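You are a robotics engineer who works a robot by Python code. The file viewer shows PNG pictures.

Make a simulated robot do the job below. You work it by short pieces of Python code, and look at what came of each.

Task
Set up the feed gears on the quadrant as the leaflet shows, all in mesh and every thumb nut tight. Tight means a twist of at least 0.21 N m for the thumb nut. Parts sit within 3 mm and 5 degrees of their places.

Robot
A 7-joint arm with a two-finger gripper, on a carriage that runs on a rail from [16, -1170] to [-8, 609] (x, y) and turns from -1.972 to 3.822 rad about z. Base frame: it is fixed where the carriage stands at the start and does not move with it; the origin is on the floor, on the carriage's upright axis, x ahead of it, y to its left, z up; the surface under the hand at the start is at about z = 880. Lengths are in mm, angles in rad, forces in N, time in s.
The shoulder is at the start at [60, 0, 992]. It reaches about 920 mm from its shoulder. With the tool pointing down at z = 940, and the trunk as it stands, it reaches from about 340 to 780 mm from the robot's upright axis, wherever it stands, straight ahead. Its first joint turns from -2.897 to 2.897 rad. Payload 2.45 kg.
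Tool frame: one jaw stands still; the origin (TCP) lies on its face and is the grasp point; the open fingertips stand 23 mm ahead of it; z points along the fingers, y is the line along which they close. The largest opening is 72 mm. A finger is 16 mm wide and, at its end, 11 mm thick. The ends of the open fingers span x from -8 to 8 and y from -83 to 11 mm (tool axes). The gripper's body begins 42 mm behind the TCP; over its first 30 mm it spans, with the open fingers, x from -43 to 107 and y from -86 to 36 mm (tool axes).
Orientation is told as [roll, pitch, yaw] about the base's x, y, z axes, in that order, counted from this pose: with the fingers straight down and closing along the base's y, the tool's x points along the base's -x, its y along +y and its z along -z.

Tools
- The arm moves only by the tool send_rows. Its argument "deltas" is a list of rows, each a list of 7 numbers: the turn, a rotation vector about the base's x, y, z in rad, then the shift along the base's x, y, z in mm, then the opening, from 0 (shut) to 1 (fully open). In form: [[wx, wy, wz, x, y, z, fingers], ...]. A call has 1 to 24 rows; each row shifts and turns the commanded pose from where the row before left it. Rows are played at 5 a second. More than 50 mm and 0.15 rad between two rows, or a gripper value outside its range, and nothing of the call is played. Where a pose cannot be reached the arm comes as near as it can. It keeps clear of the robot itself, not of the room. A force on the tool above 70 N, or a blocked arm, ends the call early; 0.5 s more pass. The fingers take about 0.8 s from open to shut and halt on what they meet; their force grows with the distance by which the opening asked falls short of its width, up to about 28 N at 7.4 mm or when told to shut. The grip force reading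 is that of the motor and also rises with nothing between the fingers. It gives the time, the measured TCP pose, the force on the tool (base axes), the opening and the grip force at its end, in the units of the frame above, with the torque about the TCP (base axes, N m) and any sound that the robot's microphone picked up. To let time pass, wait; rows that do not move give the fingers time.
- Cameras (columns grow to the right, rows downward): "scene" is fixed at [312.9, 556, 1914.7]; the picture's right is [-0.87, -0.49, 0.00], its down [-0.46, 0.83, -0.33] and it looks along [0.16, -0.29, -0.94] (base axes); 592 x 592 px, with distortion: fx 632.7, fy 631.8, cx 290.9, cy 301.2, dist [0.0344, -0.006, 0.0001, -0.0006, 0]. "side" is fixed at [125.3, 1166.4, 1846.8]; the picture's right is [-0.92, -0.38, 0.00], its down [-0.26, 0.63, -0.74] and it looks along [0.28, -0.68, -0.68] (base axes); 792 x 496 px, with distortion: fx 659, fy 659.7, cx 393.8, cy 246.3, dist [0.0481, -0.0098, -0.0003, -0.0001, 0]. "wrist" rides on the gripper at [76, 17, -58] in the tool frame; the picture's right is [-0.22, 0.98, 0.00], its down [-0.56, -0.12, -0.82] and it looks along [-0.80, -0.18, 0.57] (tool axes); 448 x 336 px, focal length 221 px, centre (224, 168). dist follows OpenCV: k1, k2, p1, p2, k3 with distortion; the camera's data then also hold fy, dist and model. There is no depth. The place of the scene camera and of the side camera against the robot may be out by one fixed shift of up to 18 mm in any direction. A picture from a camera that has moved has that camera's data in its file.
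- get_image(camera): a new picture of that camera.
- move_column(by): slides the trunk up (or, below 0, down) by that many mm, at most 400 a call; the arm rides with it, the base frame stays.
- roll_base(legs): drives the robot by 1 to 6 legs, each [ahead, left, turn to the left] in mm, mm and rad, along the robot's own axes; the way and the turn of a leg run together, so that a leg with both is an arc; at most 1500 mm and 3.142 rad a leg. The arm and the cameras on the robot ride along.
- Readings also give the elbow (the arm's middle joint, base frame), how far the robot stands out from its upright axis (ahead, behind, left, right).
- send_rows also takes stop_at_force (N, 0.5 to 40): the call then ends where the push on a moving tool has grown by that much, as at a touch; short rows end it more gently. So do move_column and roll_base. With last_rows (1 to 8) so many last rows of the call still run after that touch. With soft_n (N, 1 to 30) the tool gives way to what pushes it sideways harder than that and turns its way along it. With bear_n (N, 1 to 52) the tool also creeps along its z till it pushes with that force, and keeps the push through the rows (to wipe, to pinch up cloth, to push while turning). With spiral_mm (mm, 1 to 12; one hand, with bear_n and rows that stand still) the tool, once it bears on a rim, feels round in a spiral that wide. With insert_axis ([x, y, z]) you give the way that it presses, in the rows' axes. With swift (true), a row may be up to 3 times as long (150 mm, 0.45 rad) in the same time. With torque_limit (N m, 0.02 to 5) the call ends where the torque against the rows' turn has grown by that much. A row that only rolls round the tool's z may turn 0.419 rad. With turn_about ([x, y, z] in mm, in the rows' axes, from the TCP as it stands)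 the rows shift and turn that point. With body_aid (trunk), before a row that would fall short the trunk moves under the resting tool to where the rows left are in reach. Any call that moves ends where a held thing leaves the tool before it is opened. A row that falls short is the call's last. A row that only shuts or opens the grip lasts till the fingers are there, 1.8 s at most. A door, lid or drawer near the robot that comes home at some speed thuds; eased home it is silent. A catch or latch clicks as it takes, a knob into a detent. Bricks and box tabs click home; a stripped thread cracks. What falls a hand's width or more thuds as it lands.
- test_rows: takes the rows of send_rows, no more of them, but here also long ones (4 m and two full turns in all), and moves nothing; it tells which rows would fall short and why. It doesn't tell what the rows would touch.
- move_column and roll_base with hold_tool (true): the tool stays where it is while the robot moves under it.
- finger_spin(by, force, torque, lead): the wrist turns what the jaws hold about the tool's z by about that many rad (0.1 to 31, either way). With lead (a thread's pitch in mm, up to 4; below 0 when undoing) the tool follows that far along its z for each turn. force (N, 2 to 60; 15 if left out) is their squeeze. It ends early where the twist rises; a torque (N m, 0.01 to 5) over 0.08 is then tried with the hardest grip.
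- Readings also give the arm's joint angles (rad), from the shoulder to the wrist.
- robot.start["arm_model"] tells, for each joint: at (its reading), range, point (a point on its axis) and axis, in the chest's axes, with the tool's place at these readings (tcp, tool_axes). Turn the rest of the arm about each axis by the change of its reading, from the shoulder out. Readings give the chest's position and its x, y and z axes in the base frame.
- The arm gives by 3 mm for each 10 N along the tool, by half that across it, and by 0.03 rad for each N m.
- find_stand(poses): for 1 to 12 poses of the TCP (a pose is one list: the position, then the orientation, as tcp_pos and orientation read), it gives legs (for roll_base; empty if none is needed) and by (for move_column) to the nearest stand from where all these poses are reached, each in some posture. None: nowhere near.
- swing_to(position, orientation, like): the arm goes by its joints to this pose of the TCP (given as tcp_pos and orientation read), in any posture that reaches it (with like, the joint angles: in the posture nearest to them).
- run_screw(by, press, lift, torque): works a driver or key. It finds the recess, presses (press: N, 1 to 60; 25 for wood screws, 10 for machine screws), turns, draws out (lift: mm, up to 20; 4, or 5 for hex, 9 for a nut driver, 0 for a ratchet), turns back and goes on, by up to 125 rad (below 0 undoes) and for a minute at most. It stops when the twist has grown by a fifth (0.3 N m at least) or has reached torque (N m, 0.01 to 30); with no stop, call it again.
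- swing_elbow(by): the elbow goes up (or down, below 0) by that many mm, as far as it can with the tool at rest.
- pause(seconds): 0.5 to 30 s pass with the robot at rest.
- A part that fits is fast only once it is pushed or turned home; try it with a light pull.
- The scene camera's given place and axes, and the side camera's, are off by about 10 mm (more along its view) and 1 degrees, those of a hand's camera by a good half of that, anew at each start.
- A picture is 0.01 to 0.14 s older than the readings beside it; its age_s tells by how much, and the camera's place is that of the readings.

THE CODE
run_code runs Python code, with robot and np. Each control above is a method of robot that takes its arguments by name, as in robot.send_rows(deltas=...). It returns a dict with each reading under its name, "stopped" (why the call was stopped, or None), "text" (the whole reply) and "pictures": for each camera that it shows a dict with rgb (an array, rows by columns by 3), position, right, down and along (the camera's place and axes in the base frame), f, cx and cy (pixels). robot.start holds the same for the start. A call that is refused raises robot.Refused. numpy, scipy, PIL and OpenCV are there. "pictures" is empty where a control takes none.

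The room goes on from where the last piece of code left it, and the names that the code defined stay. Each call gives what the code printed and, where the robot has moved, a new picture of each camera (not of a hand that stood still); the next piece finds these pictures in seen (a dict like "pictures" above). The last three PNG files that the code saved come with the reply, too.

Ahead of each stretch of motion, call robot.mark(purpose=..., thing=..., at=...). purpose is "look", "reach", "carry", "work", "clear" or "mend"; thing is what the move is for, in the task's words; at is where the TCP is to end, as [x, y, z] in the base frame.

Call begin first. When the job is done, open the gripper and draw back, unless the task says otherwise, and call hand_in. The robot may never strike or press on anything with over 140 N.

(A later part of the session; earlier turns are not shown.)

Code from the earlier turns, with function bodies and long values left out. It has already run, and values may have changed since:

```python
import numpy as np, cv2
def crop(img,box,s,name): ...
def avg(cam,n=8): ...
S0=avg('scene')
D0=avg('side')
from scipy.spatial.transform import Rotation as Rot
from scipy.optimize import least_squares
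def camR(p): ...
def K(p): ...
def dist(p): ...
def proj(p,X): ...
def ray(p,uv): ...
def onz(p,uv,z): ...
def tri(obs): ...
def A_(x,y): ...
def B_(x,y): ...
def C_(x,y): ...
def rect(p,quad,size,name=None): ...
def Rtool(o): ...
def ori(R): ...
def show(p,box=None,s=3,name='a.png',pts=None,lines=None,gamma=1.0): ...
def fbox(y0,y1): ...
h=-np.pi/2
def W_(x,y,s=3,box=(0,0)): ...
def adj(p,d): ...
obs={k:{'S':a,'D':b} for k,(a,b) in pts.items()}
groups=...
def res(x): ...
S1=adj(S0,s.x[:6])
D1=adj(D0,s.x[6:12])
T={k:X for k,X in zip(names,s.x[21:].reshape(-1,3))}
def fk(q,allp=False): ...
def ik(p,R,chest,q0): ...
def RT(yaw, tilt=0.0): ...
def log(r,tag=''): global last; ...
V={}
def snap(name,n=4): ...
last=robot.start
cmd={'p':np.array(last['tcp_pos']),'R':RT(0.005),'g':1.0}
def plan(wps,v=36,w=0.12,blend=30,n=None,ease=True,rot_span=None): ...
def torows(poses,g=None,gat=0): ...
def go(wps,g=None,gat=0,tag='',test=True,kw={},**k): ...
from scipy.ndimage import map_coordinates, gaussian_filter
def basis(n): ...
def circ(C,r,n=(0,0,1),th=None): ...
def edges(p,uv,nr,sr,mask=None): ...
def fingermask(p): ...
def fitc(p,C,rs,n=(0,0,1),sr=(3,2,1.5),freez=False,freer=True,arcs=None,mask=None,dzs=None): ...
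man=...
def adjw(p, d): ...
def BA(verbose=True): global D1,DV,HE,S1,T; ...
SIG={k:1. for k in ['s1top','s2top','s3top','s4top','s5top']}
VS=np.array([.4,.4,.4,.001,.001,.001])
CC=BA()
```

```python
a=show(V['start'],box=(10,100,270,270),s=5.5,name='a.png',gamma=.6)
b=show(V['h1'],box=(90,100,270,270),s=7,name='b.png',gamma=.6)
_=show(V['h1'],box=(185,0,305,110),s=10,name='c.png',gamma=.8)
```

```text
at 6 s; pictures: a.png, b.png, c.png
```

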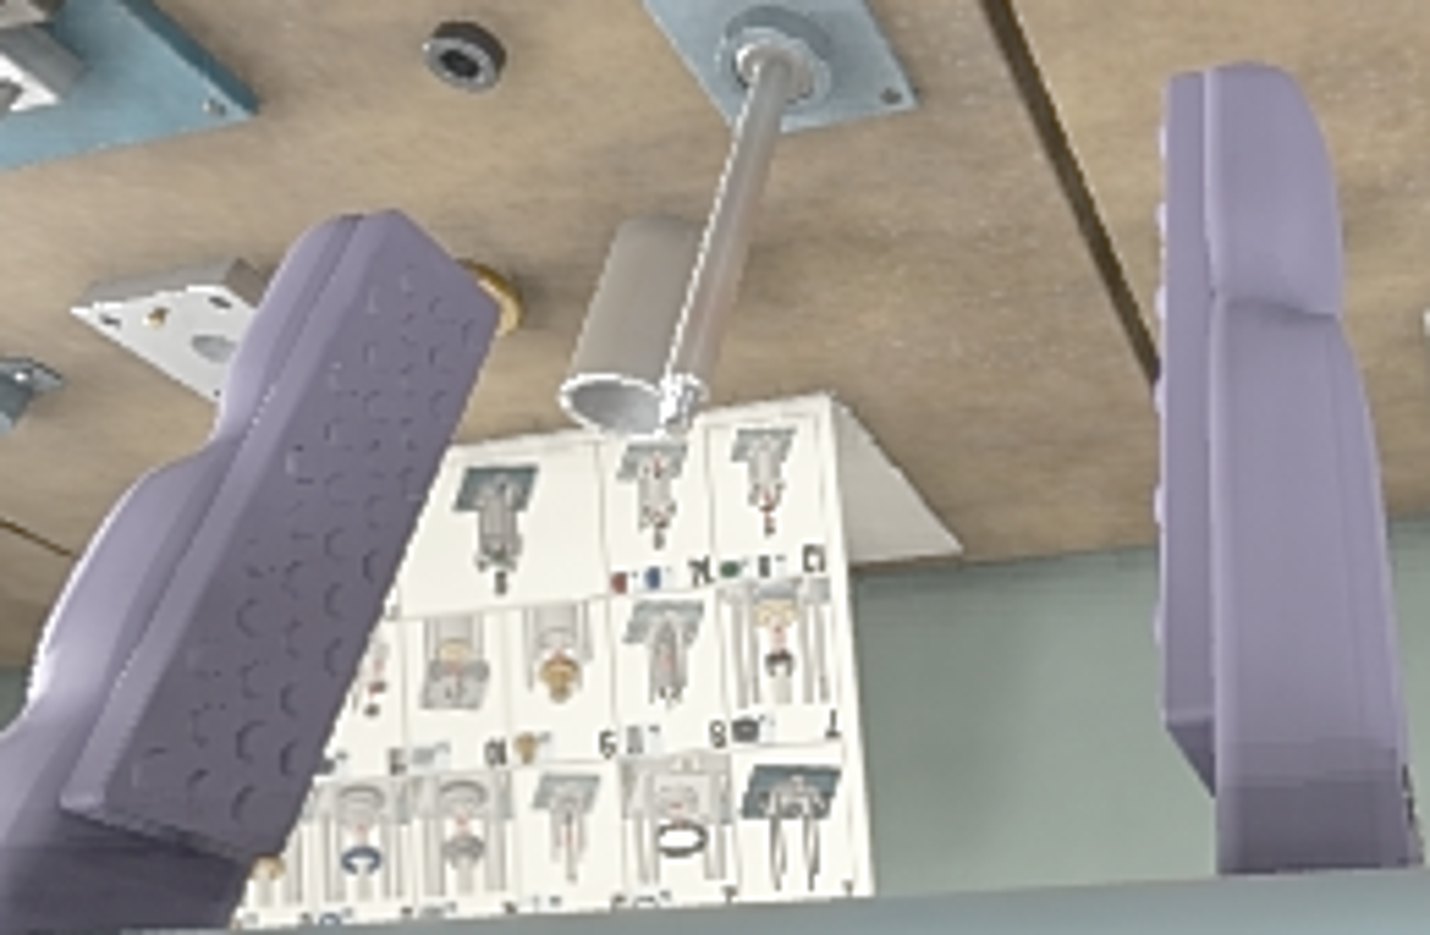

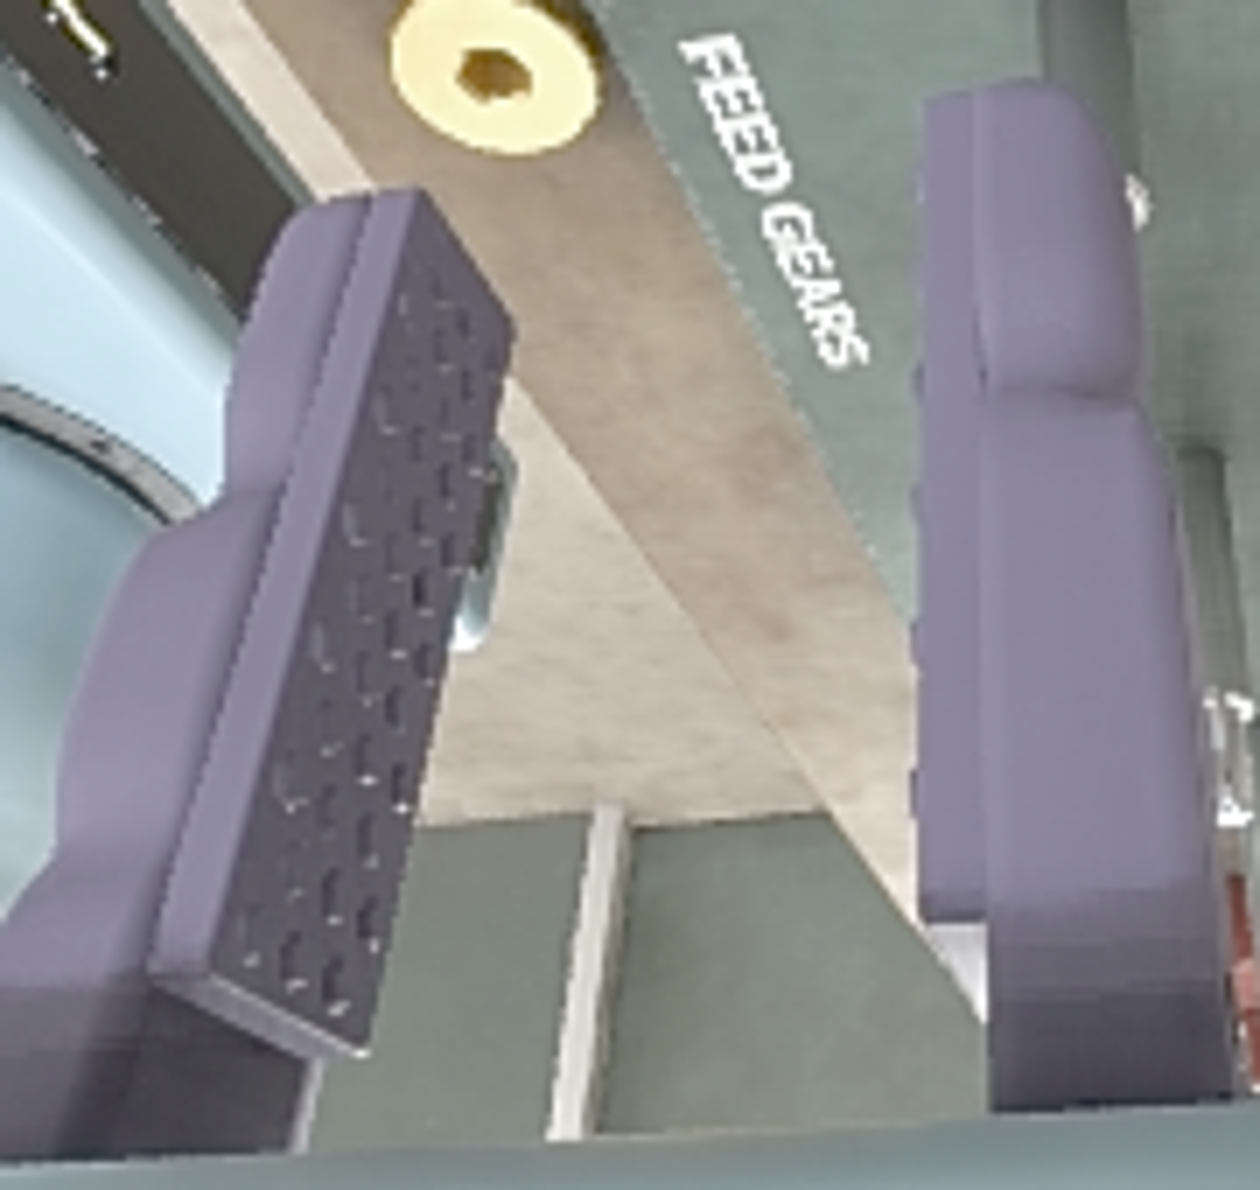

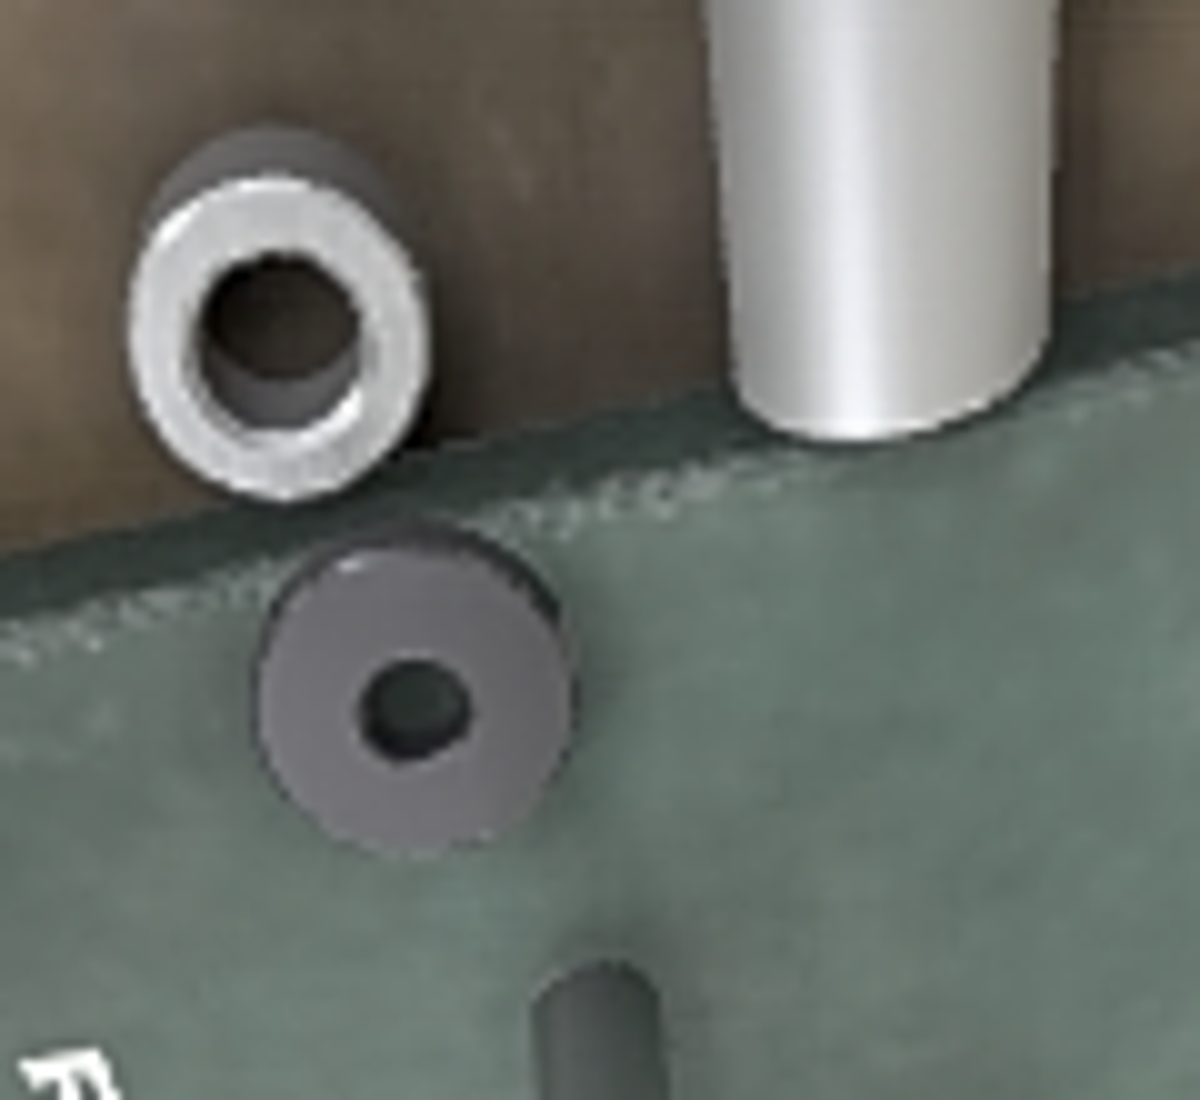

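```python
Rct=np.mean([camR(p)@p['Rt'] for p in V.values()],0); u,_,vt=np.linalg.svd(Rct); Rct=u@vt
pct=np.mean([p['Rt'].T@(p['position']-p['tcp']) for p in V.values()],0); print(pct,Rct)
CT={'position':pct,'right':Rct[0],'down':Rct[1],'along':Rct[2],'f':221.4,'cx':224.,'cy':168.}
pad=[(72,'m',0,1,W_(400,210,5.5,(10,100))),(72,'m',0,-1,W_(500,305,5.5,(10,100))),(72,'m',1,1,W_(100,808,5.5,(10,100))),(72,'m',1,-1,W_(275,858,5.5,(10,100))),(0,'f',0,1,W_(1170,76,5.5,(10,100))),(0,'f',1,1,W_(1166,728,5.5,(10,100))),
(34,'m',0,1,W_(418,187,7,(90,100))),(34,'m',0,-1,W_(515,330,7,(90,100))),(34,'m',1,1,W_(210,975,7,(90,100))),(34,'m',1,-1,W_(368,1055,7,(90,100))),(0,'f',0,1,W_(924,100,7,(90,100))),(0,'f',1,1,W_(921,920,7,(90,100)))]
def padres(he,g):
    c=adjw(CT,he);w,zr,dl,zt=g
    return np.concatenate([proj(c,[sx*w,dl if k=='f' else -o-dl,zr if rt else zt])[0]-u for o,k,rt,sx,u in pad])/.5
for rs in (.002,.01):
    s=least_squares(lambda x:np.r_[padres(x[:6],x[6:]),(x[3:6]-HE[3:])/rs,(x[9]-22.7)/.3],np.r_[np.zeros(6),8,-30,0,23],x_scale=[1,1,1,.001,.001,.001,1,1,1,1])
    print(s.x.round(4),s.cost,adjw(CT,s.x[:6])['position'].round(2),(s.fun*.5).round(1))
for k,rs in (('sp1',[10,5.5]),('wB',[11,3.4]),('nutD',[14,3]),('wA',[11,3.4])):
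    C,r,e,E=fitc(CC['h1'],T[k],rs); print(k,C.round(2),r.round(2),round(e,2))
```

```text
[ 75.24281144  18.47319072 -59.04353123] [[-0.21729761  0.97610494  0.0009408 ]
 [-0.55990612 -0.12385504 -0.81924665]
 [-0.79955418 -0.1785471   0.57344053]]
[ -1.5692  -2.3046   4.696   -0.0006  -0.0005   0.002    7.3121 -31.1779   0.748   22.7   ] 7.750041547922511 [ 73.12  16.39 -54.46] [-0.7  0.4  0.2  0.5  0.2 -0.3  0.4  0.2 -0.2  0.3 -0.3 -0.6  0.6 -0.1  0.1 -0.9 -0.1  0.3 -0.5  0.1  0.5 -0.2  0.1  0.4  0.1  0.2 -0.1  0. ]
[ -1.8838  -2.0781   3.9425   0.0011   0.004    0.0004   7.3793 -31.5119   0.806   22.7   ] 7.116482819357753 [ 73.66  16.19 -55.08] [-0.7  0.1  0.2  0.4  0.1 -0.3  0.4  0.3 -0.3  0.4 -0.2 -0.6  0.6 -0.1  0.  -0.9 -0.1  0.3 -0.5  0.2  0.4 -0.   0.2  0.3  0.1  0.3 -0.1  0. ]
sp1 [396.18 423.88 892.13] [10.95  6.19] 0.12
wB [400.97 399.24 901.69] [12.49  4.43] 0.22
nutD [330.49 371.72 899.07] [13.82  5.  ] 0.17
wA [551.12 349.46 888.51] [13.03  4.11] 0.13
at 6 s; pictures: none, as the robot has not moved
```

```python
RAD={'nut':[14],'w':[12.5,4.2],'sp':[11,6],'q':[4],'b':[4]}
def kind(k):
    if k.startswith('nut'): return 'nut'
    if k in('sp1','sp3','sp4'): return 'sp'
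    if k[0]=='w': return 'w'
    if k[0] in 'qb' and k[1].isdigit(): return k[0]
def refine(v,c,keys=None,tol=1.2):
    out={}
    m=fingermask(c) if v not in 'SD' else None
    for k in (keys or obs):
        if v not in obs[k]: continue
        kd=kind(k); rs=RAD.get(kd)
        if k in('gsmall','gwhite','ggrey','gblack','gbrass'): rs=[5.5]
        if kd=='nut': rs=[14,4.3]
        if rs is None: continue
        C0=onz(c,obs[k][v],T[k][2])
        try: C,r,e,E=fitc(c,C0,rs,sr=(1.6,1.2,1.0),mask=m)
        except Exception as ex: continue
        u=proj(c,C)[0]; d=u-obs[k][v]
        out[k]=(d.round(2),r.round(1),round(e,2))
        if np.linalg.norm(d)<tol and e<.3: obs[k][v]=u
    return out
obs_bak={k:dict(v) for k,v in obs.items()}
for v in ['S','h1','roll','start']:
    print(v,refine(v,CC[v],tol=.8))
def BA(verbose=True):
    global S1,D1,HE,T,DV,CTt,PG
    names=[k for k in obs if len(obs[k])>1]; views=sorted({v for k in names for v in obs[k]}-{'S','D'})
    X0=np.array([T[k] for k in names]); nv=len(views); o=25+6*nv
    idx={v:[i for i,k in enumerate(names) if v in obs[k]] for v in views+['S','D']}
    U={v:np.array([obs[names[i]][v] for i in idx[v]]) for v in idx}
    sg={v:np.array([SIG.get(names[i],.25) for i in idx[v]])[:,None] for v in idx}
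    def cams(x):
        c={'S':adj(S0,x[:6]),'D':adj(D0,x[6:12])}
        for i,v in enumerate(views): c[v]=adj(adjw(V[v],x[12:18]),x[25+6*i:31+6*i])
        return c
    def res(x):
        c=cams(x);X=x[o:].reshape(-1,3);sh=x[18:21]
        r=[((proj(c[v],X[idx[v]])-U[v])/sg[v]).ravel() for v in idx]
        r+=[(x[0:3]-sh)/7,x[3:6]/.012,(x[6:9]-sh)/7,x[9:12]/.012,x[12:15]/4,x[15:18]/.007,sh/10,(x[25:o].reshape(-1,6)/VS).ravel()]
        r+=[padres(x[12:18],x[21:25]+[7.5,-31,.7,22.7])*PADW,[x[24]/.4]]
        for g in groups:
            z=np.array([X[names.index(k),2] for k in g]); r.append((z-z.mean())/.15)
        for k,j,val,sd in PRI: r.append([(X[names.index(k),j]-val)/sd])
        return np.concatenate(r)
    s=least_squares(res,np.r_[np.zeros(o),X0.ravel()],x_scale=np.r_[[1,1,1,.001,.001,.001]*3,np.ones(7),[1,1,1,.001,.001,.001]*nv,np.ones(X0.size)],loss='soft_l1')
    c=cams(s.x);S1,D1=c['S'],c['D'];HE=s.x[12:18];DV={v:s.x[25+6*i:31+6*i] for i,v in enumerate(views)};CTt=adjw(CT,HE);PG=s.x[21:25]+[7.5,-31,.7,22.7]
    for k,X in zip(names,s.x[o:].reshape(-1,3)): T[k]=X
    cov=np.linalg.inv(s.jac.T@s.jac)
    print('cost',s.cost,'n',len(s.fun),'HE',HE.round(4),'sd',np.sqrt(np.diag(cov))[12:18].round(4),'pad',PG.round(2),'cam in tool',CTt['position'].round(2))
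    for v in views: print(v,DV[v].round(4))
    if verbose:
        for k in names: print(k,T[k].round(1),{v:round(float(np.linalg.norm(proj(c[v],T[k])[0]-u)),1) for v,u in obs[k].items()})
    return c
PRI=[];PADW=0
CC=BA(False); PADW=1; CC=BA()
```

```text
S {'nutA': (array([0.21, 0.18]), array([14.2,  4. ]), 0.05), 'nutB': (array([0.06, 0.18]), array([14.1,  4. ]), 0.11), 'nutC': (array([ 0.16, -0.02]), array([14.1,  3.9]), 0.08), 'nutD': (array([0.2, 0. ]), array([14.1,  3.9]), 0.14), 'nutE': (array([0.25, 0.38]), array([14.1,  3.7]), 0.09), 'wA': (array([ 0.16, -0.  ]), array([13.1,  4. ]), 0.13), 'wB': (array([0.22, 0.49]), array([14.3,  4. ]), 0.11), 'wC': (array([0.27, 0.17]), array([13.3,  4. ]), 0.15), 'wD': (array([0.26, 0.11]), array([13.4,  4.1]), 0.15), 'wE': (array([0.46, 0.46]), array([13.9,  4.2]), 0.1), 'sp3': (array([-0.02, -0.11]), array([10.9,  6.1]), 0.09), 'sp4': (array([-0.36, -0.37]), array([11. ,  5.9]), 0.09), 'sp1': (array([0.22, 0.04]), array([11.1,  5.6]), 0.1), 'gblack': (array([0.22, 0.14]), array([6.1]), 0.06), 'gwhite': (array([0.4, 0. ]), array([6.1]), 0.06), 'gsmall': (array([0.26, 0.15]), array([5.9]), 0.1), 'ggrey': (array([0.2 , 0.19]), array([6.1]), 0.15), 'q1': (array([-0.01,  0.35]), array([3.7]), 0.04), 'q2': (array([-0.56,  0.33]), array([3.6]), 0.12), 'q3': (array([0.15, 0.11]), array([3.9]), 0.14), 'q4': (array([0.18, 0.43]), array([4.]), 0.15), 'b1': (array([0.17, 0.35]), array([3.9]), 0.05), 'b2': (array([0.29, 0.18]), array([4.]), 0.06), 'b3': (array([0.05, 0.24]), array([4.1]), 0.07), 'b4': (array([0.18, 0.34]), array([4.]), 0.05), 'gbrass': (array([0.3 , 0.35]), array([6.]), 0.14)}
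h1 {'nutC': (array([0.74, 0.26]), array([14. ,  4.1]), 0.13), 'nutD': (array([0.29, 0.4 ]), array([13.8,  5.1]), 0.13), 'wA': (array([-0.59,  0.42]), array([13.1,  4.1]), 0.13), 'wB': (array([-0.22,  0.52]), array([12.4,  4.4]), 0.17), 'sp1': (array([0.14, 1.18]), array([10.9,  6.2]), 0.12), 'gblack': (array([-0.01,  0.9 ]), array([5.9]), 0.17), 'gsmall': (array([0.06, 0.14]), array([5.6]), 0.13), 'q1': (array([-0.37,  0.13]), array([4.4]), 0.13), 'q2': (array([0.14, 0.46]), array([3.7]), 0.13), 'q4': (array([-0.09,  0.32]), array([3.6]), 0.17), 'gbrass': (array([ 1.4 , -0.81]), array([7.1]), 0.12)}
roll {'nutA': (array([0.31, 1.19]), array([14.5,  4. ]), 0.15), 'nutB': (array([0.53, 1.15]), array([14.2,  3.6]), 0.13), 'nutC': (array([0.43, 0.47]), array([14.2,  4.4]), 0.12), 'wA': (array([-0.01,  0.37]), array([12.9,  4.4]), 0.1), 'sp3': (array([0.26, 1.16]), array([11. ,  6.2]), 0.13), 'gwhite': (array([0.74, 0.43]), array([5.8]), 0.08), 'gsmall': (array([-0.22,  0.07]), array([6.]), 0.08), 'ggrey': (array([ 0.21, -0.27]), array([5.8]), 0.09), 'q1': (array([0.44, 0.22]), array([4.3]), 0.18), 'q4': (array([0.14, 0.36]), array([3.9]), 0.14), 'b1': (array([0.05, 0.09]), array([4.2]), 0.13), 'gbrass': (array([-0.08, -0.09]), array([5.4]), 0.16)}
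start {'gblack': (array([0.18, 0.04]), array([5.9]), 0.15), 'gwhite': (array([-0.05,  0.38]), array([6.1]), 0.09), 'gsmall': (array([-0.86,  0.23]), array([6.]), 0.13), 'q4': (array([0.38, 0.46]), array([4.4]), 0.16)}
Traceback (most recent call last):
  File "code13", line 57, in <module>
    CC=BA(False); PADW=1; CC=BA()
  File "code13", line 50, in BA
    cov=np.linalg.inv(s.jac.T@s.jac)
numpy.linalg.LinAlgError: Singular matrix
at 6 s; pictures: none, as the robot has not moved
```

```python
for v in ['h1','roll']: refine(v,CC[v],keys=['sp1','nutA','nutB','sp3','gblack'],tol=1.5)
PADW=0.001; CC=BA(False); PADW=1; CC=BA()
```

```text
cost 35.80736512652523 n 305 HE [ 1.6473 -0.151   2.0207  0.0019 -0.0025  0.0003] sd [1.2389 3.4339 2.5976 0.0022 0.0033 0.0025] pad [  6.18 -33.39   0.94  22.7 ] cam in tool [ 73.35  19.74 -57.76]
h1 [-0.0043 -0.0207  0.0025  0.0001 -0.0004 -0.0007]
roll [-0.1999  0.0291 -0.0528 -0.      0.0003  0.0011]
start [ 0.1946 -0.0133  0.0383 -0.0004 -0.0004 -0.0002]
cost 45.69787661438052 n 305 HE [-1.7759 -1.8072  3.7481  0.0032  0.0032 -0.0009] sd [0.2484 0.4454 0.5998 0.0019 0.0018 0.0015] pad [  7.35 -31.68   0.85  22.68] cam in tool [ 73.64  16.29 -55.42]
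h1 [ 0.1415 -0.1979 -0.1217  0.0004 -0.0001 -0.0005]
roll [-0.9585  0.2514  0.0914  0.0001  0.0004  0.0019]
start [ 0.2882 -0.0398  0.0146 -0.0006 -0.0006 -0.0002]
nutA [738.9 491.5 895.1] {'S': 0.0, 'D': 0.1, 'roll': 0.1}
nutB [735.6 547.6 895.1] {'S': 0.2, 'D': 0.1, 'roll': 0.1}
nutC [521.4 414.8 895.1] {'S': 0.2, 'D': 0.1, 'roll': 0.0, 'h1': 0.1}
nutD [327.9 370.7 895.1] {'S': 0.1, 'D': 0.1, 'h1': 0.0}
nutE [387.6 536.6 900.9] {'S': 0.0, 'D': 0.0}
wA [549.6 349.1 883.9] {'S': 0.1, 'D': 0.1, 'roll': 0.1, 'h1': 0.0}
wB [398.3 398.9 898.2] {'S': 0.1, 'D': 0.1, 'h1': 0.1}
wC [454.9 514.9 891.2] {'S': 0.1, 'D': 0.1}
wD [569.9 581.6 890.3] {'S': 0.0, 'D': 0.0}
wE [302.7 498.7 883.9] {'S': 0.1, 'D': 0.1}
sp3 [654.1 513.6 903.6] {'S': 0.1, 'D': 0.1, 'roll': 0.1}
sp4 [504.8 592.1 923. ] {'S': 0.1, 'D': 0.2}
sp1 [393.3 423.3 888.2] {'S': 0.1, 'D': 0.1, 'h1': 0.0}
sp2 [321.9 578.9 892.4] {'S': 0.2, 'D': 0.3}
gblack [619.  108.5 904.8] {'S': 0.1, 'D': 0.6, 'start': 0.2, 'h1': 0.4}
gwhite [635.7 247.3 904. ] {'S': 0.0, 'D': 0.1, 'start': 0.4, 'roll': 0.6}
gsmall [535.2 234.3 904.9] {'S': 0.3, 'D': 0.2, 'start': 0.2, 'roll': 0.2, 'h1': 0.1}
ggrey [666.1 377.9 904.8] {'S': 0.1, 'D': 0.2, 'roll': 0.1}
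q1 [494.8 402.5 893.6] {'S': 0.1, 'D': 0.3, 'roll': 0.4, 'h1': 0.3}
q2 [352.3 400.  893.6] {'S': 0.9, 'D': 0.3, 'h1': 0.2}
q3 [357.1  88.3 893.6] {'S': 0.2, 'D': 0.2}
q4 [499.4  90.4 893.6] {'S': 0.4, 'D': 0.1, 'start': 0.2, 'roll': 0.1, 'h1': 0.7}
b1 [617.  477.6 885.9] {'S': 0.1, 'D': 0.1, 'roll': 0.1}
b2 [338.8 473.6 885.9] {'S': 0.1, 'D': 0.2}
b3 [336.2 625.6 885.9] {'S': 0.1, 'D': 0.1}
b4 [614.7 629.6 885.9] {'S': 0.1, 'D': 0.1}
s1top [408.3 363.  948.2] {'S': 0.1, 'D': 0.1}
s2top [439.1 306.5 948.5] {'S': 0.4, 'D': 0.3, 'roll': 0.3, 'h1': 0.2}
s3top [414.  256.5 962.8] {'S': 0.3, 'D': 0.5, 'roll': 0.2}
s4top [446.  197.2 976.4] {'S': 0.6, 'D': 0.2, 'roll': 0.2, 'h1': 0.5}
s5top [418.6 144.5 991.3] {'S': 0.2, 'D': 0.3, 'roll': 0.2}
BR [776.5 -14.9 883.1] {'S': 0.2, 'D': 0.1, 'start': 0.6, 'roll': 0.4}
scr [ 589.2 -216.7  885.5] {'S': 0.1, 'start': 0.0, 'roll': 0.1}
ring [ 468.6 -253.9  895.5] {'S': 0.3, 'D': 0.6, 'start': 0.2, 'roll': 0.3}
gbrass [702.5 -94.4 904.8] {'S': 0.1, 'D': 0.9, 'roll': 0.2, 'h1': 1.0}
BL [766.7 405.3 883.1] {'S': 0.2, 'D': 0.5, 'roll': 0.4}
at 6 s; pictures: none, as the robot has not moved
```

```python
robot.mark(purpose='reach',thing='short spacer',at=[406.5,423.3,904])
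r=go([((406.5,423.3,935),None)])
p=snap('h2'); c=adjw(p,HE)
def cam(name): return adjw(V[name],HE)
def studlines(c,xy,top,base=893):
    return [proj(c,circ([*xy,z],r)) for z,r in ((base,6),(top-15,6),(top,4))]
_=show(c,s=3,lines=[proj(c,circ(T['sp1'],11)),proj(c,circ(T['wB'],13)),proj(c,circ(T['nutD'],14)),proj(c,circ(T['nutC'],14))]+sum([studlines(c,T[f's{i}top'][:2],T[f's{i}top'][2]) for i in range(1,6)],[]))
print((p['Rt'].T@(p['position']-p['tcp'])).round(2))
```

```text
stop: None tcp [406.5, 422.3, 934.9] ori [-0.001, 0.002, -1.571] F [0.8, -0.7, -0.3] T [-0.04, 0.02, 0.01] open 33.9 g 0.0 t 7.5
    ["joints allow a turn about the tool's z of: [3.491, -5.76]"]
    meas-cmd [ 0.  -1.  -0.1] [ 0.002   0.001  -0.0002] q [-0.236, 0.417, 0.408, 2.108, -0.463, 0.771, 2.197]
[ 76.72  17.63 -57.86]
at 7 s; pictures: scene, wrist, side, a.png
```

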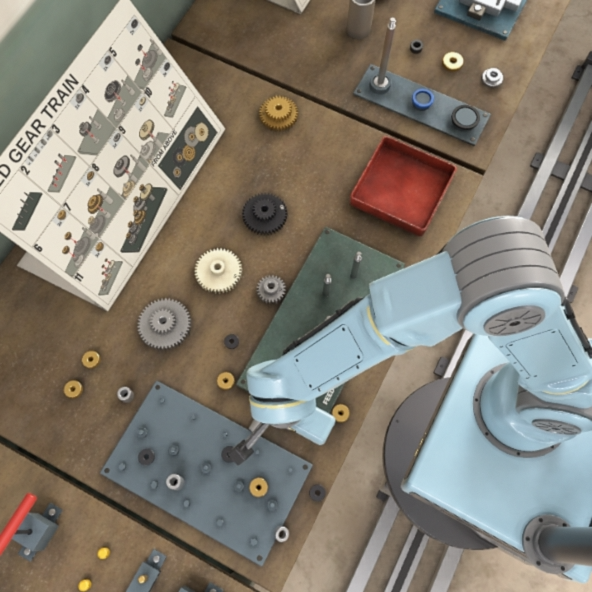

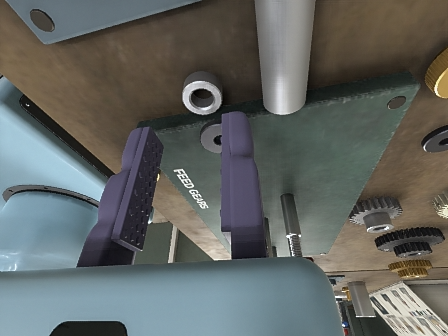

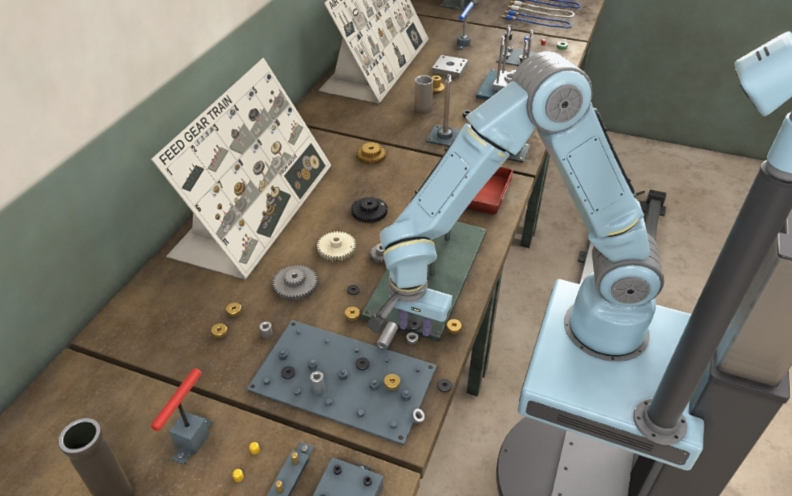

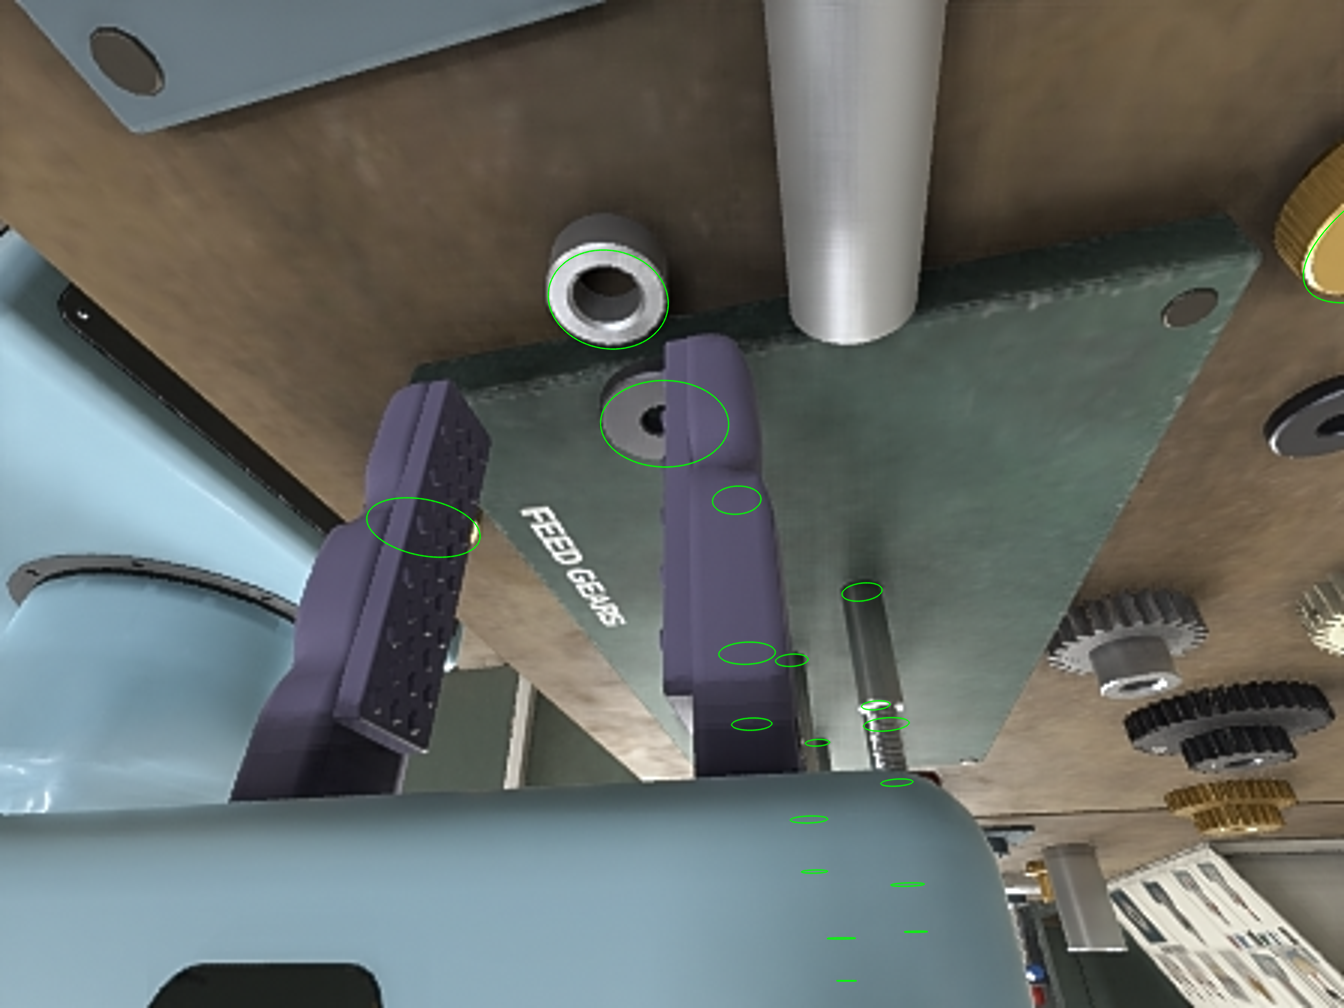

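```python
V['h1']['cp'],V['h1']['cR']=np.array([402,422,1005.]),RT(h); V['h2']['cp'],V['h2']['cR']=cmd['p'].copy(),cmd['R'].copy()
for k,u in dict(sp1=(607,296),b2=(127,61),q1=(1190,307),gsmall=(1140,684),q4=(968,760),wB=(662,420)).items(): obs[k]['h2']=W_(*u)
print(refine('h2',c,tol=2))
obs['wB'].pop('h2')
VS=np.array([1,1,1,.0015,.0015,.0015])
CC=BA()
def toolpose(c):
    R=camR(c).T@camR(CTt); return c['position']-R@CTt['position'],R
for v in V:
    p,R=toolpose(CC[v]); print(v,'vis-read',(p-V[v]['tcp']).round(2),Rot.from_matrix(R@V[v]['Rt'].T).as_rotvec().round(4),'vis-cmd',(p-V[v]['cp']).round(2) if 'cp' in V[v] else '', 'fk',(fk(V[v]['q'])[0]-p).round(2))
```

```text
{'wB': (array([0.36, 0.58]), array([12.3,  4.5]), 0.11), 'sp1': (array([-0.07,  0.  ]), array([10.9,  6.2]), 0.22), 'gsmall': (array([-0.01,  0.36]), array([5.3]), 0.2), 'q1': (array([-0.38,  0.4 ]), array([4.4]), 0.17), 'q4': (array([0.08, 0.52]), array([1.4]), 0.16), 'b2': (array([0.25, 0.73]), array([4.3]), 0.12)}
cost 44.414442415980496 n 321 HE [-1.8315 -1.8027  3.8168  0.0036  0.0034 -0.0015] sd [0.2553 0.4256 0.6455 0.0016 0.0021 0.0016] pad [  7.35 -31.64   0.82  22.68] cam in tool [ 73.6   16.23 -55.38]
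h1 [ 0.2612  0.0833 -0.5759  0.0005 -0.0003 -0.0011]
h2 [ 0.1324 -0.7086  0.2203  0.0004  0.0001  0.0007]
roll [-1.3788  0.5499  0.186  -0.0003 -0.      0.0013]
start [ 0.449  -0.0235  0.0218 -0.0011 -0.0003 -0.0003]
nutA [738.9 491.8 894.5] {'S': 0.0, 'D': 0.1, 'roll': 0.1}
nutB [735.7 548.  894.5] {'S': 0.2, 'D': 0.2, 'roll': 0.1}
nutC [521.4 415.2 894.5] {'S': 0.2, 'D': 0.1, 'roll': 0.1, 'h1': 0.1}
nutD [327.8 371.  894.5] {'S': 0.1, 'D': 0.1, 'h1': 0.0}
nutE [387.6 537.  900.2] {'S': 0.0, 'D': 0.0}
wA [549.6 349.4 883.2] {'S': 0.2, 'D': 0.1, 'roll': 0.1, 'h1': 0.1}
wB [398.3 399.2 897.6] {'S': 0.1, 'D': 0.1, 'h1': 0.1}
wC [454.9 515.2 890.5] {'S': 0.1, 'D': 0.1}
wD [570.  582.  889.6] {'S': 0.0, 'D': 0.0}
wE [302.6 499.1 883.2] {'S': 0.1, 'D': 0.1}
sp3 [654.2 513.9 903.1] {'S': 0.1, 'D': 0.0, 'roll': 0.1}
sp4 [504.8 592.6 922.3] {'S': 0.1, 'D': 0.2}
sp1 [393.3 423.6 887.4] {'S': 0.1, 'D': 0.1, 'h1': 0.0, 'h2': 0.0}
sp2 [321.9 579.3 891.8] {'S': 0.2, 'D': 0.3}
gblack [619.1 108.4 904.2] {'S': 0.1, 'D': 0.6, 'start': 0.2, 'h1': 0.3}
gwhite [635.8 247.4 903.3] {'S': 0.0, 'D': 0.1, 'start': 0.3, 'roll': 0.6}
gsmall [535.4 234.4 904.2] {'S': 0.3, 'D': 0.2, 'start': 0.2, 'roll': 0.2, 'h1': 0.1, 'h2': 0.1}
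ggrey [666.2 378.2 904.2] {'S': 0.1, 'D': 0.2, 'roll': 0.2}
q1 [494.8 402.9 893. ] {'S': 0.1, 'D': 0.3, 'roll': 0.3, 'h1': 0.2, 'h2': 0.1}
q2 [352.3 400.3 893. ] {'S': 0.9, 'D': 0.3, 'h1': 0.2}
q3 [357.   88.3 893. ] {'S': 0.2, 'D': 0.2}
q4 [499.3  90.2 893. ] {'S': 0.5, 'D': 0.1, 'start': 0.2, 'roll': 0.2, 'h1': 0.5, 'h2': 0.4}
b1 [617.1 477.9 885.2] {'S': 0.1, 'D': 0.1, 'roll': 0.1}
b2 [338.7 473.8 885.2] {'S': 0.2, 'D': 0.2, 'h2': 0.0}
b3 [336.2 626.  885.3] {'S': 0.1, 'D': 0.1}
b4 [614.7 629.9 885.3] {'S': 0.1, 'D': 0.1}
s1top [408.3 363.3 947.7] {'S': 0.1, 'D': 0.1}
s2top [439.1 306.8 947.9] {'S': 0.4, 'D': 0.3, 'roll': 0.3, 'h1': 0.1}
s3top [413.9 256.7 962.2] {'S': 0.3, 'D': 0.4, 'roll': 0.2}
s4top [446.1 197.3 975.7] {'S': 0.6, 'D': 0.2, 'roll': 0.1, 'h1': 0.4}
s5top [418.6 144.5 990.6] {'S': 0.1, 'D': 0.3, 'roll': 0.2}
BR [776.6 -15.1 882.6] {'S': 0.2, 'D': 0.1, 'start': 0.6, 'roll': 0.4}
scr [ 589.1 -217.   885.5] {'S': 0.1, 'start': 0.1, 'roll': 0.2}
ring [ 468.4 -254.   895.8] {'S': 0.3, 'D': 0.5, 'start': 0.2, 'roll': 0.4}
gbrass [702.7 -94.8 904.2] {'S': 0.1, 'D': 0.9, 'roll': 0.1, 'h1': 1.1}
BL [766.8 405.6 882.6] {'S': 0.2, 'D': 0.5, 'roll': 0.4}
start vis-read [ 0.47 -0.31 -0.68] [-0.0007  0.0006  0.0009] vis-cmd  fk [   0.67    0.59 -991.44]
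roll vis-read [-1.33  1.1   0.65] [-0.0007 -0.0002  0.0004] vis-cmd  fk [   3.77 -200.61 -992.32]
h1 vis-read [-0.07  0.17 -0.34] [-0.0002 -0.0004 -0.0014] vis-cmd [-0.07  0.47  1.56] fk [   4.79 -201.36 -991.59]
h2 vis-read [-0.79  0.78 -0.95] [-0.0003 -0.0008 -0.0015] vis-cmd [-0.79 -0.22 -1.05] fk [   4.97 -201.3  -991.09]
at 7 s; pictures: none, as the robot has not moved
```

```python
def snap(name,n=4):
    p=avg('wrist',n); p['tcp']=np.array(last['tcp_pos']); p['Rt']=Rtool(last['orientation']); p['q']=np.array(last['joint angles']); p['open']=last['opening']; p['cp']=cmd['p'].copy(); p['cR']=cmd['R'].copy(); V[name]=p; return p
def rows(dl,tag='',g=None,**kw):
    """dl: list of 6-vectors or 3-vectors(shift)"""
    gg=cmd['g'] if g is None else g/72
    R_=[[float(x) for x in (list(d) if len(d)>=6 else [0,0,0,*d])] for d in dl]
    R_=[d if len(d)==7 else d+[gg] for d in R_]
    r=log(robot.send_rows(deltas=R_,**kw),tag); cmd['g']=R_[-1][6]
    if r['stopped'] or kw.get('bear_n') or kw.get('soft_n'):
        cmd['p']=np.array(r['tcp_pos']); 
        if any(np.any(d[:3]) for d in R_) or kw.get('soft_n'): cmd['R']=Rtool(r['orientation'])
    else:
        for d in R_: cmd['p']=cmd['p']+d[3:6]; cmd['R']=Rot.from_rotvec(d[:3]).as_matrix()@cmd['R']
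    print('    cmd',cmd['p'].round(1),'meas-cmd',(np.array(r['tcp_pos'])-cmd['p']).round(1))
    return r
r=rows([(0.3,0.4,-5)]+[(0,0,-5)]*4+[(0,0,-3),(0,0,-2)]+[(0,0,-.8)]*7,stop_at_force=2.5)
p=snap('t1'); c=adjw(p,HE); print(toolpose(c)[0])
_=show(c,box=(110,60,330,270),s=5,lines=[proj(c,circ(T['sp1'],11))])
```

```text
stop: stopped in row 13: the force on the tool changed by as much as was asked; the commanded pose now lies on the row's line, as far along as the tool got tcp [404.9, 422.9, 903.7] ori [-0.001, 0.002, -1.571] F [-0.7, -0.1, -0.2] T [-0.01, 0.01, -0.01] open 33.9 g 0.1 t 10.5
    ["joints allow a turn about the tool's z of: [3.316, -5.76]", "stopped in row 13: the force on the tool changed by as much as was asked; the commanded pose now lies on the row's line, as far along as the tool got"]
    cmd [404.9 422.9 903.7] meas-cmd [0. 0. 0.]
[405.58740636 423.92597669 902.54887683]
at 11 s; pictures: scene, wrist, side, a.png
```

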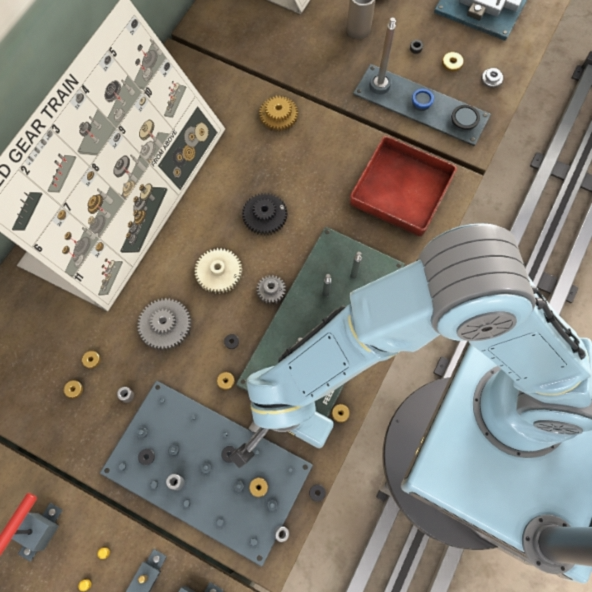

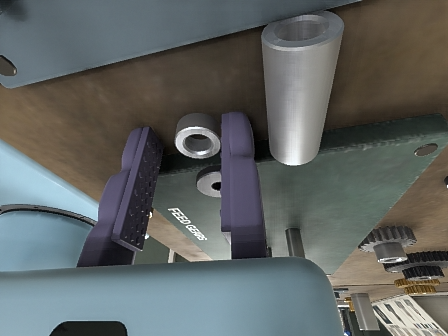

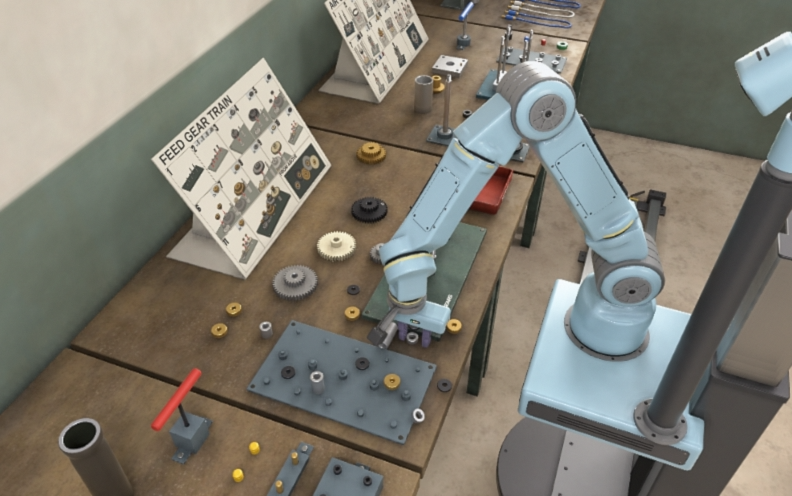

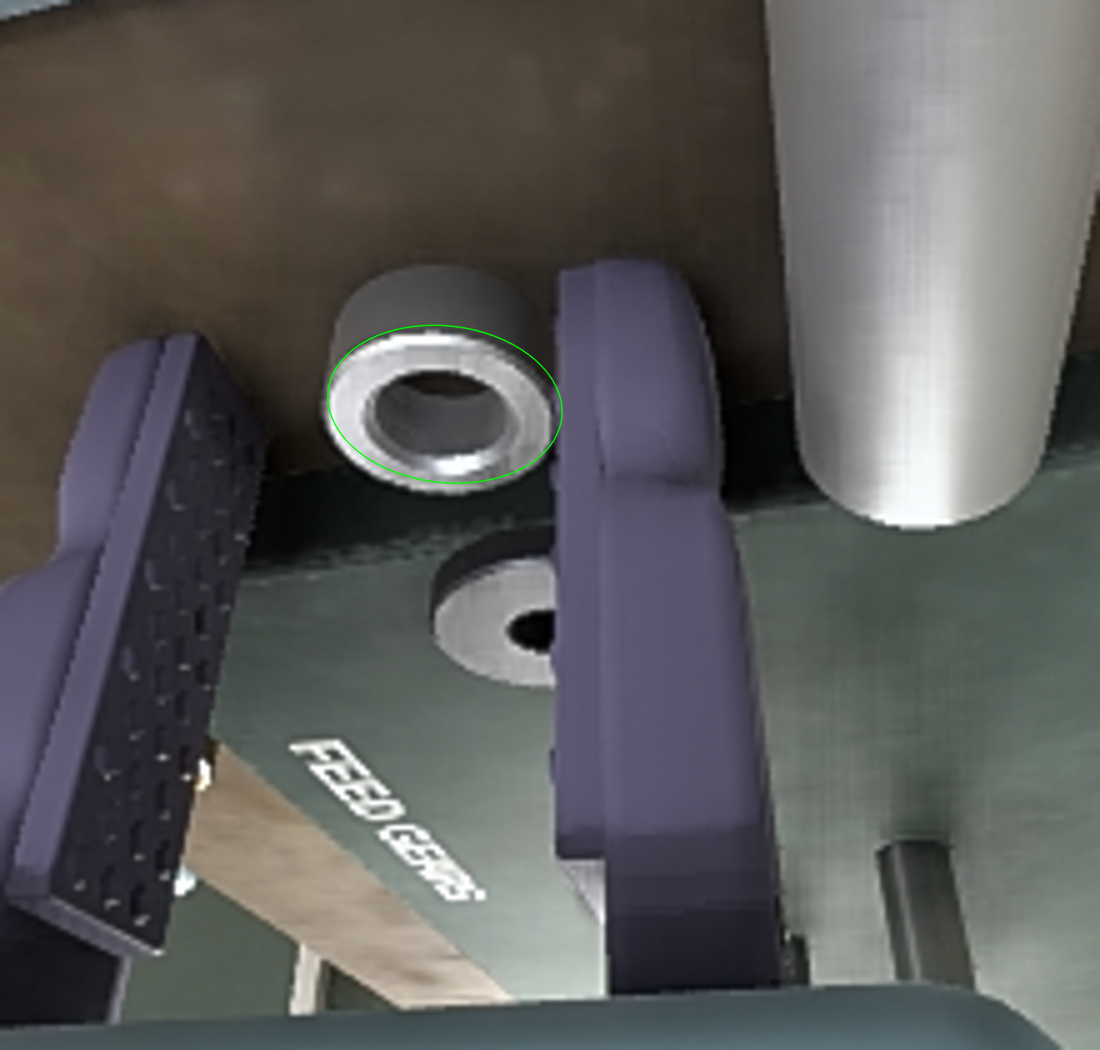

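```python
cmd['p']=np.array([406.8,423.7,902.4])
r=rows([(-.8,0,.6),(0,0,0)],g=0)
p=snap('g1'); c=adjw(p,HE); print(toolpose(c)[0])
def intool(p):
    q=dict(CTt); q['rgb']=p['rgb']; q['f32']=p['f32']; return q
ct=intool(p)
C,rr,e,E=fitc(ct,[0,-11,14.5],[11,6.2],mask=fingermask(p),sr=(4,2,1.5)); print(C,rr,e)
_=show(ct,box=(150,90,260,200),s=10,lines=[proj(ct,circ(C,rr[0])),proj(ct,circ(C+[0,0,8],11))],pts=E,gamma=.8)
```

```text
stop: None tcp [405.4, 423.0, 903.4] ori [-0.001, 0.0, -1.571] F [-0.6, 0.4, -0.9] T [0.05, -0.03, 0.0] open 20.6 g 27.0 t 12.1
    ["joints allow a turn about the tool's z of: [3.316, -5.76]"]
    cmd [406.  423.7 903. ] meas-cmd [-0.6 -0.7  0.4]
[405.1062703  424.55353427 902.80320493]
[ -0.36233223 -10.86250368  14.5       ] [11.02359008  6.29902988] 0.228259240120198
at 12 s; pictures: scene, wrist, side, a.png
```

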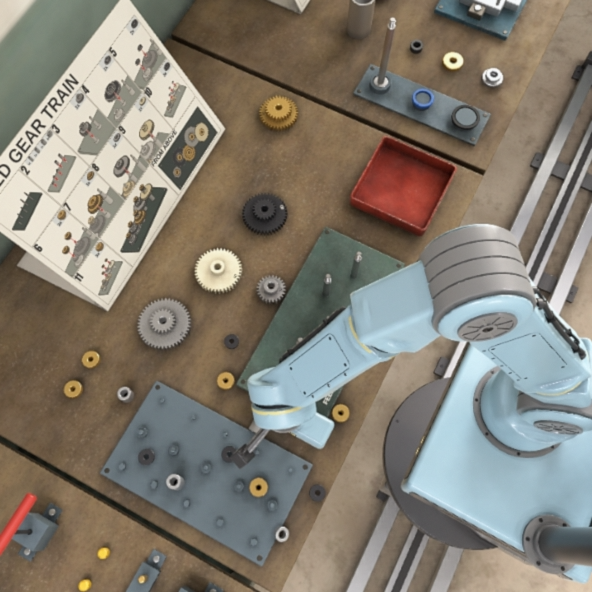

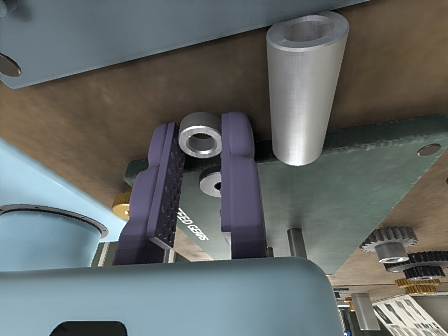

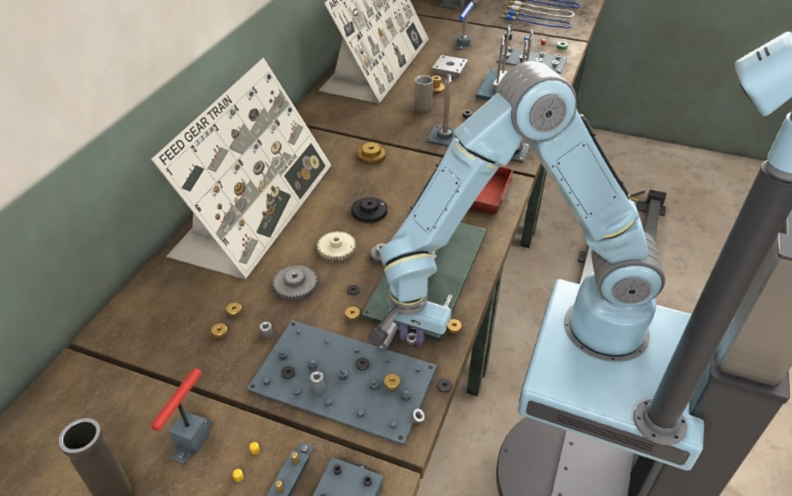

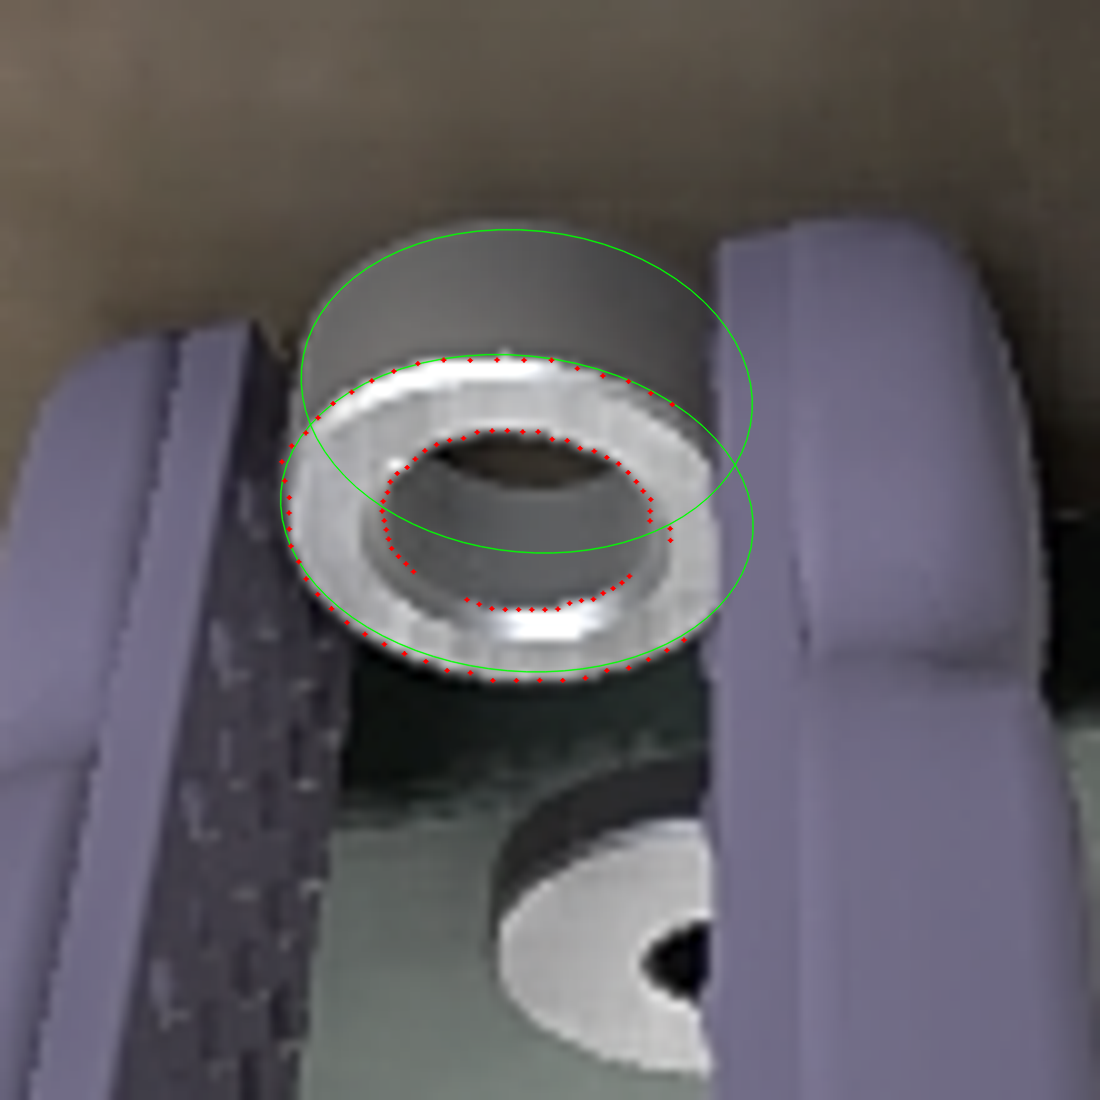

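```python
robot.mark(purpose='carry',thing='short spacer',at=[419,363.7,916])
r=go([((407,420,992),None),((418.9,363.7,992),None)],blend=35,v=30)
p=snap('c1'); c=adjw(p,HE); print(toolpose(c)[0])
_=show(c,box=(130,40,330,250),s=6,gamma=.8,name='b.png')
_=show(c,s=3,lines=sum([studlines(c,T[f's{i}top'][:2],T[f's{i}top'][2]) for i in range(1,6)],[]))
```

```text
stop: None tcp [418.3, 365.1, 993.4] ori [-0.001, 0.002, -1.571] F [1.0, 0.1, 0.1] T [-0.04, -0.01, -0.01] open 20.6 g 28.1 t 14.0
    ["joints allow a turn about the tool's z of: [1.222, -5.411]"]
    meas-cmd [-0.6  1.4  1.4] [ 0.002   0.001  -0.0002] q [-0.093, 0.274, 0.394, 2.089, -0.391, 0.939, 1.902]
[416.80785396 366.32031708 994.61340752]
at 14 s; pictures: scene, wrist, side, b.png, a.png
```

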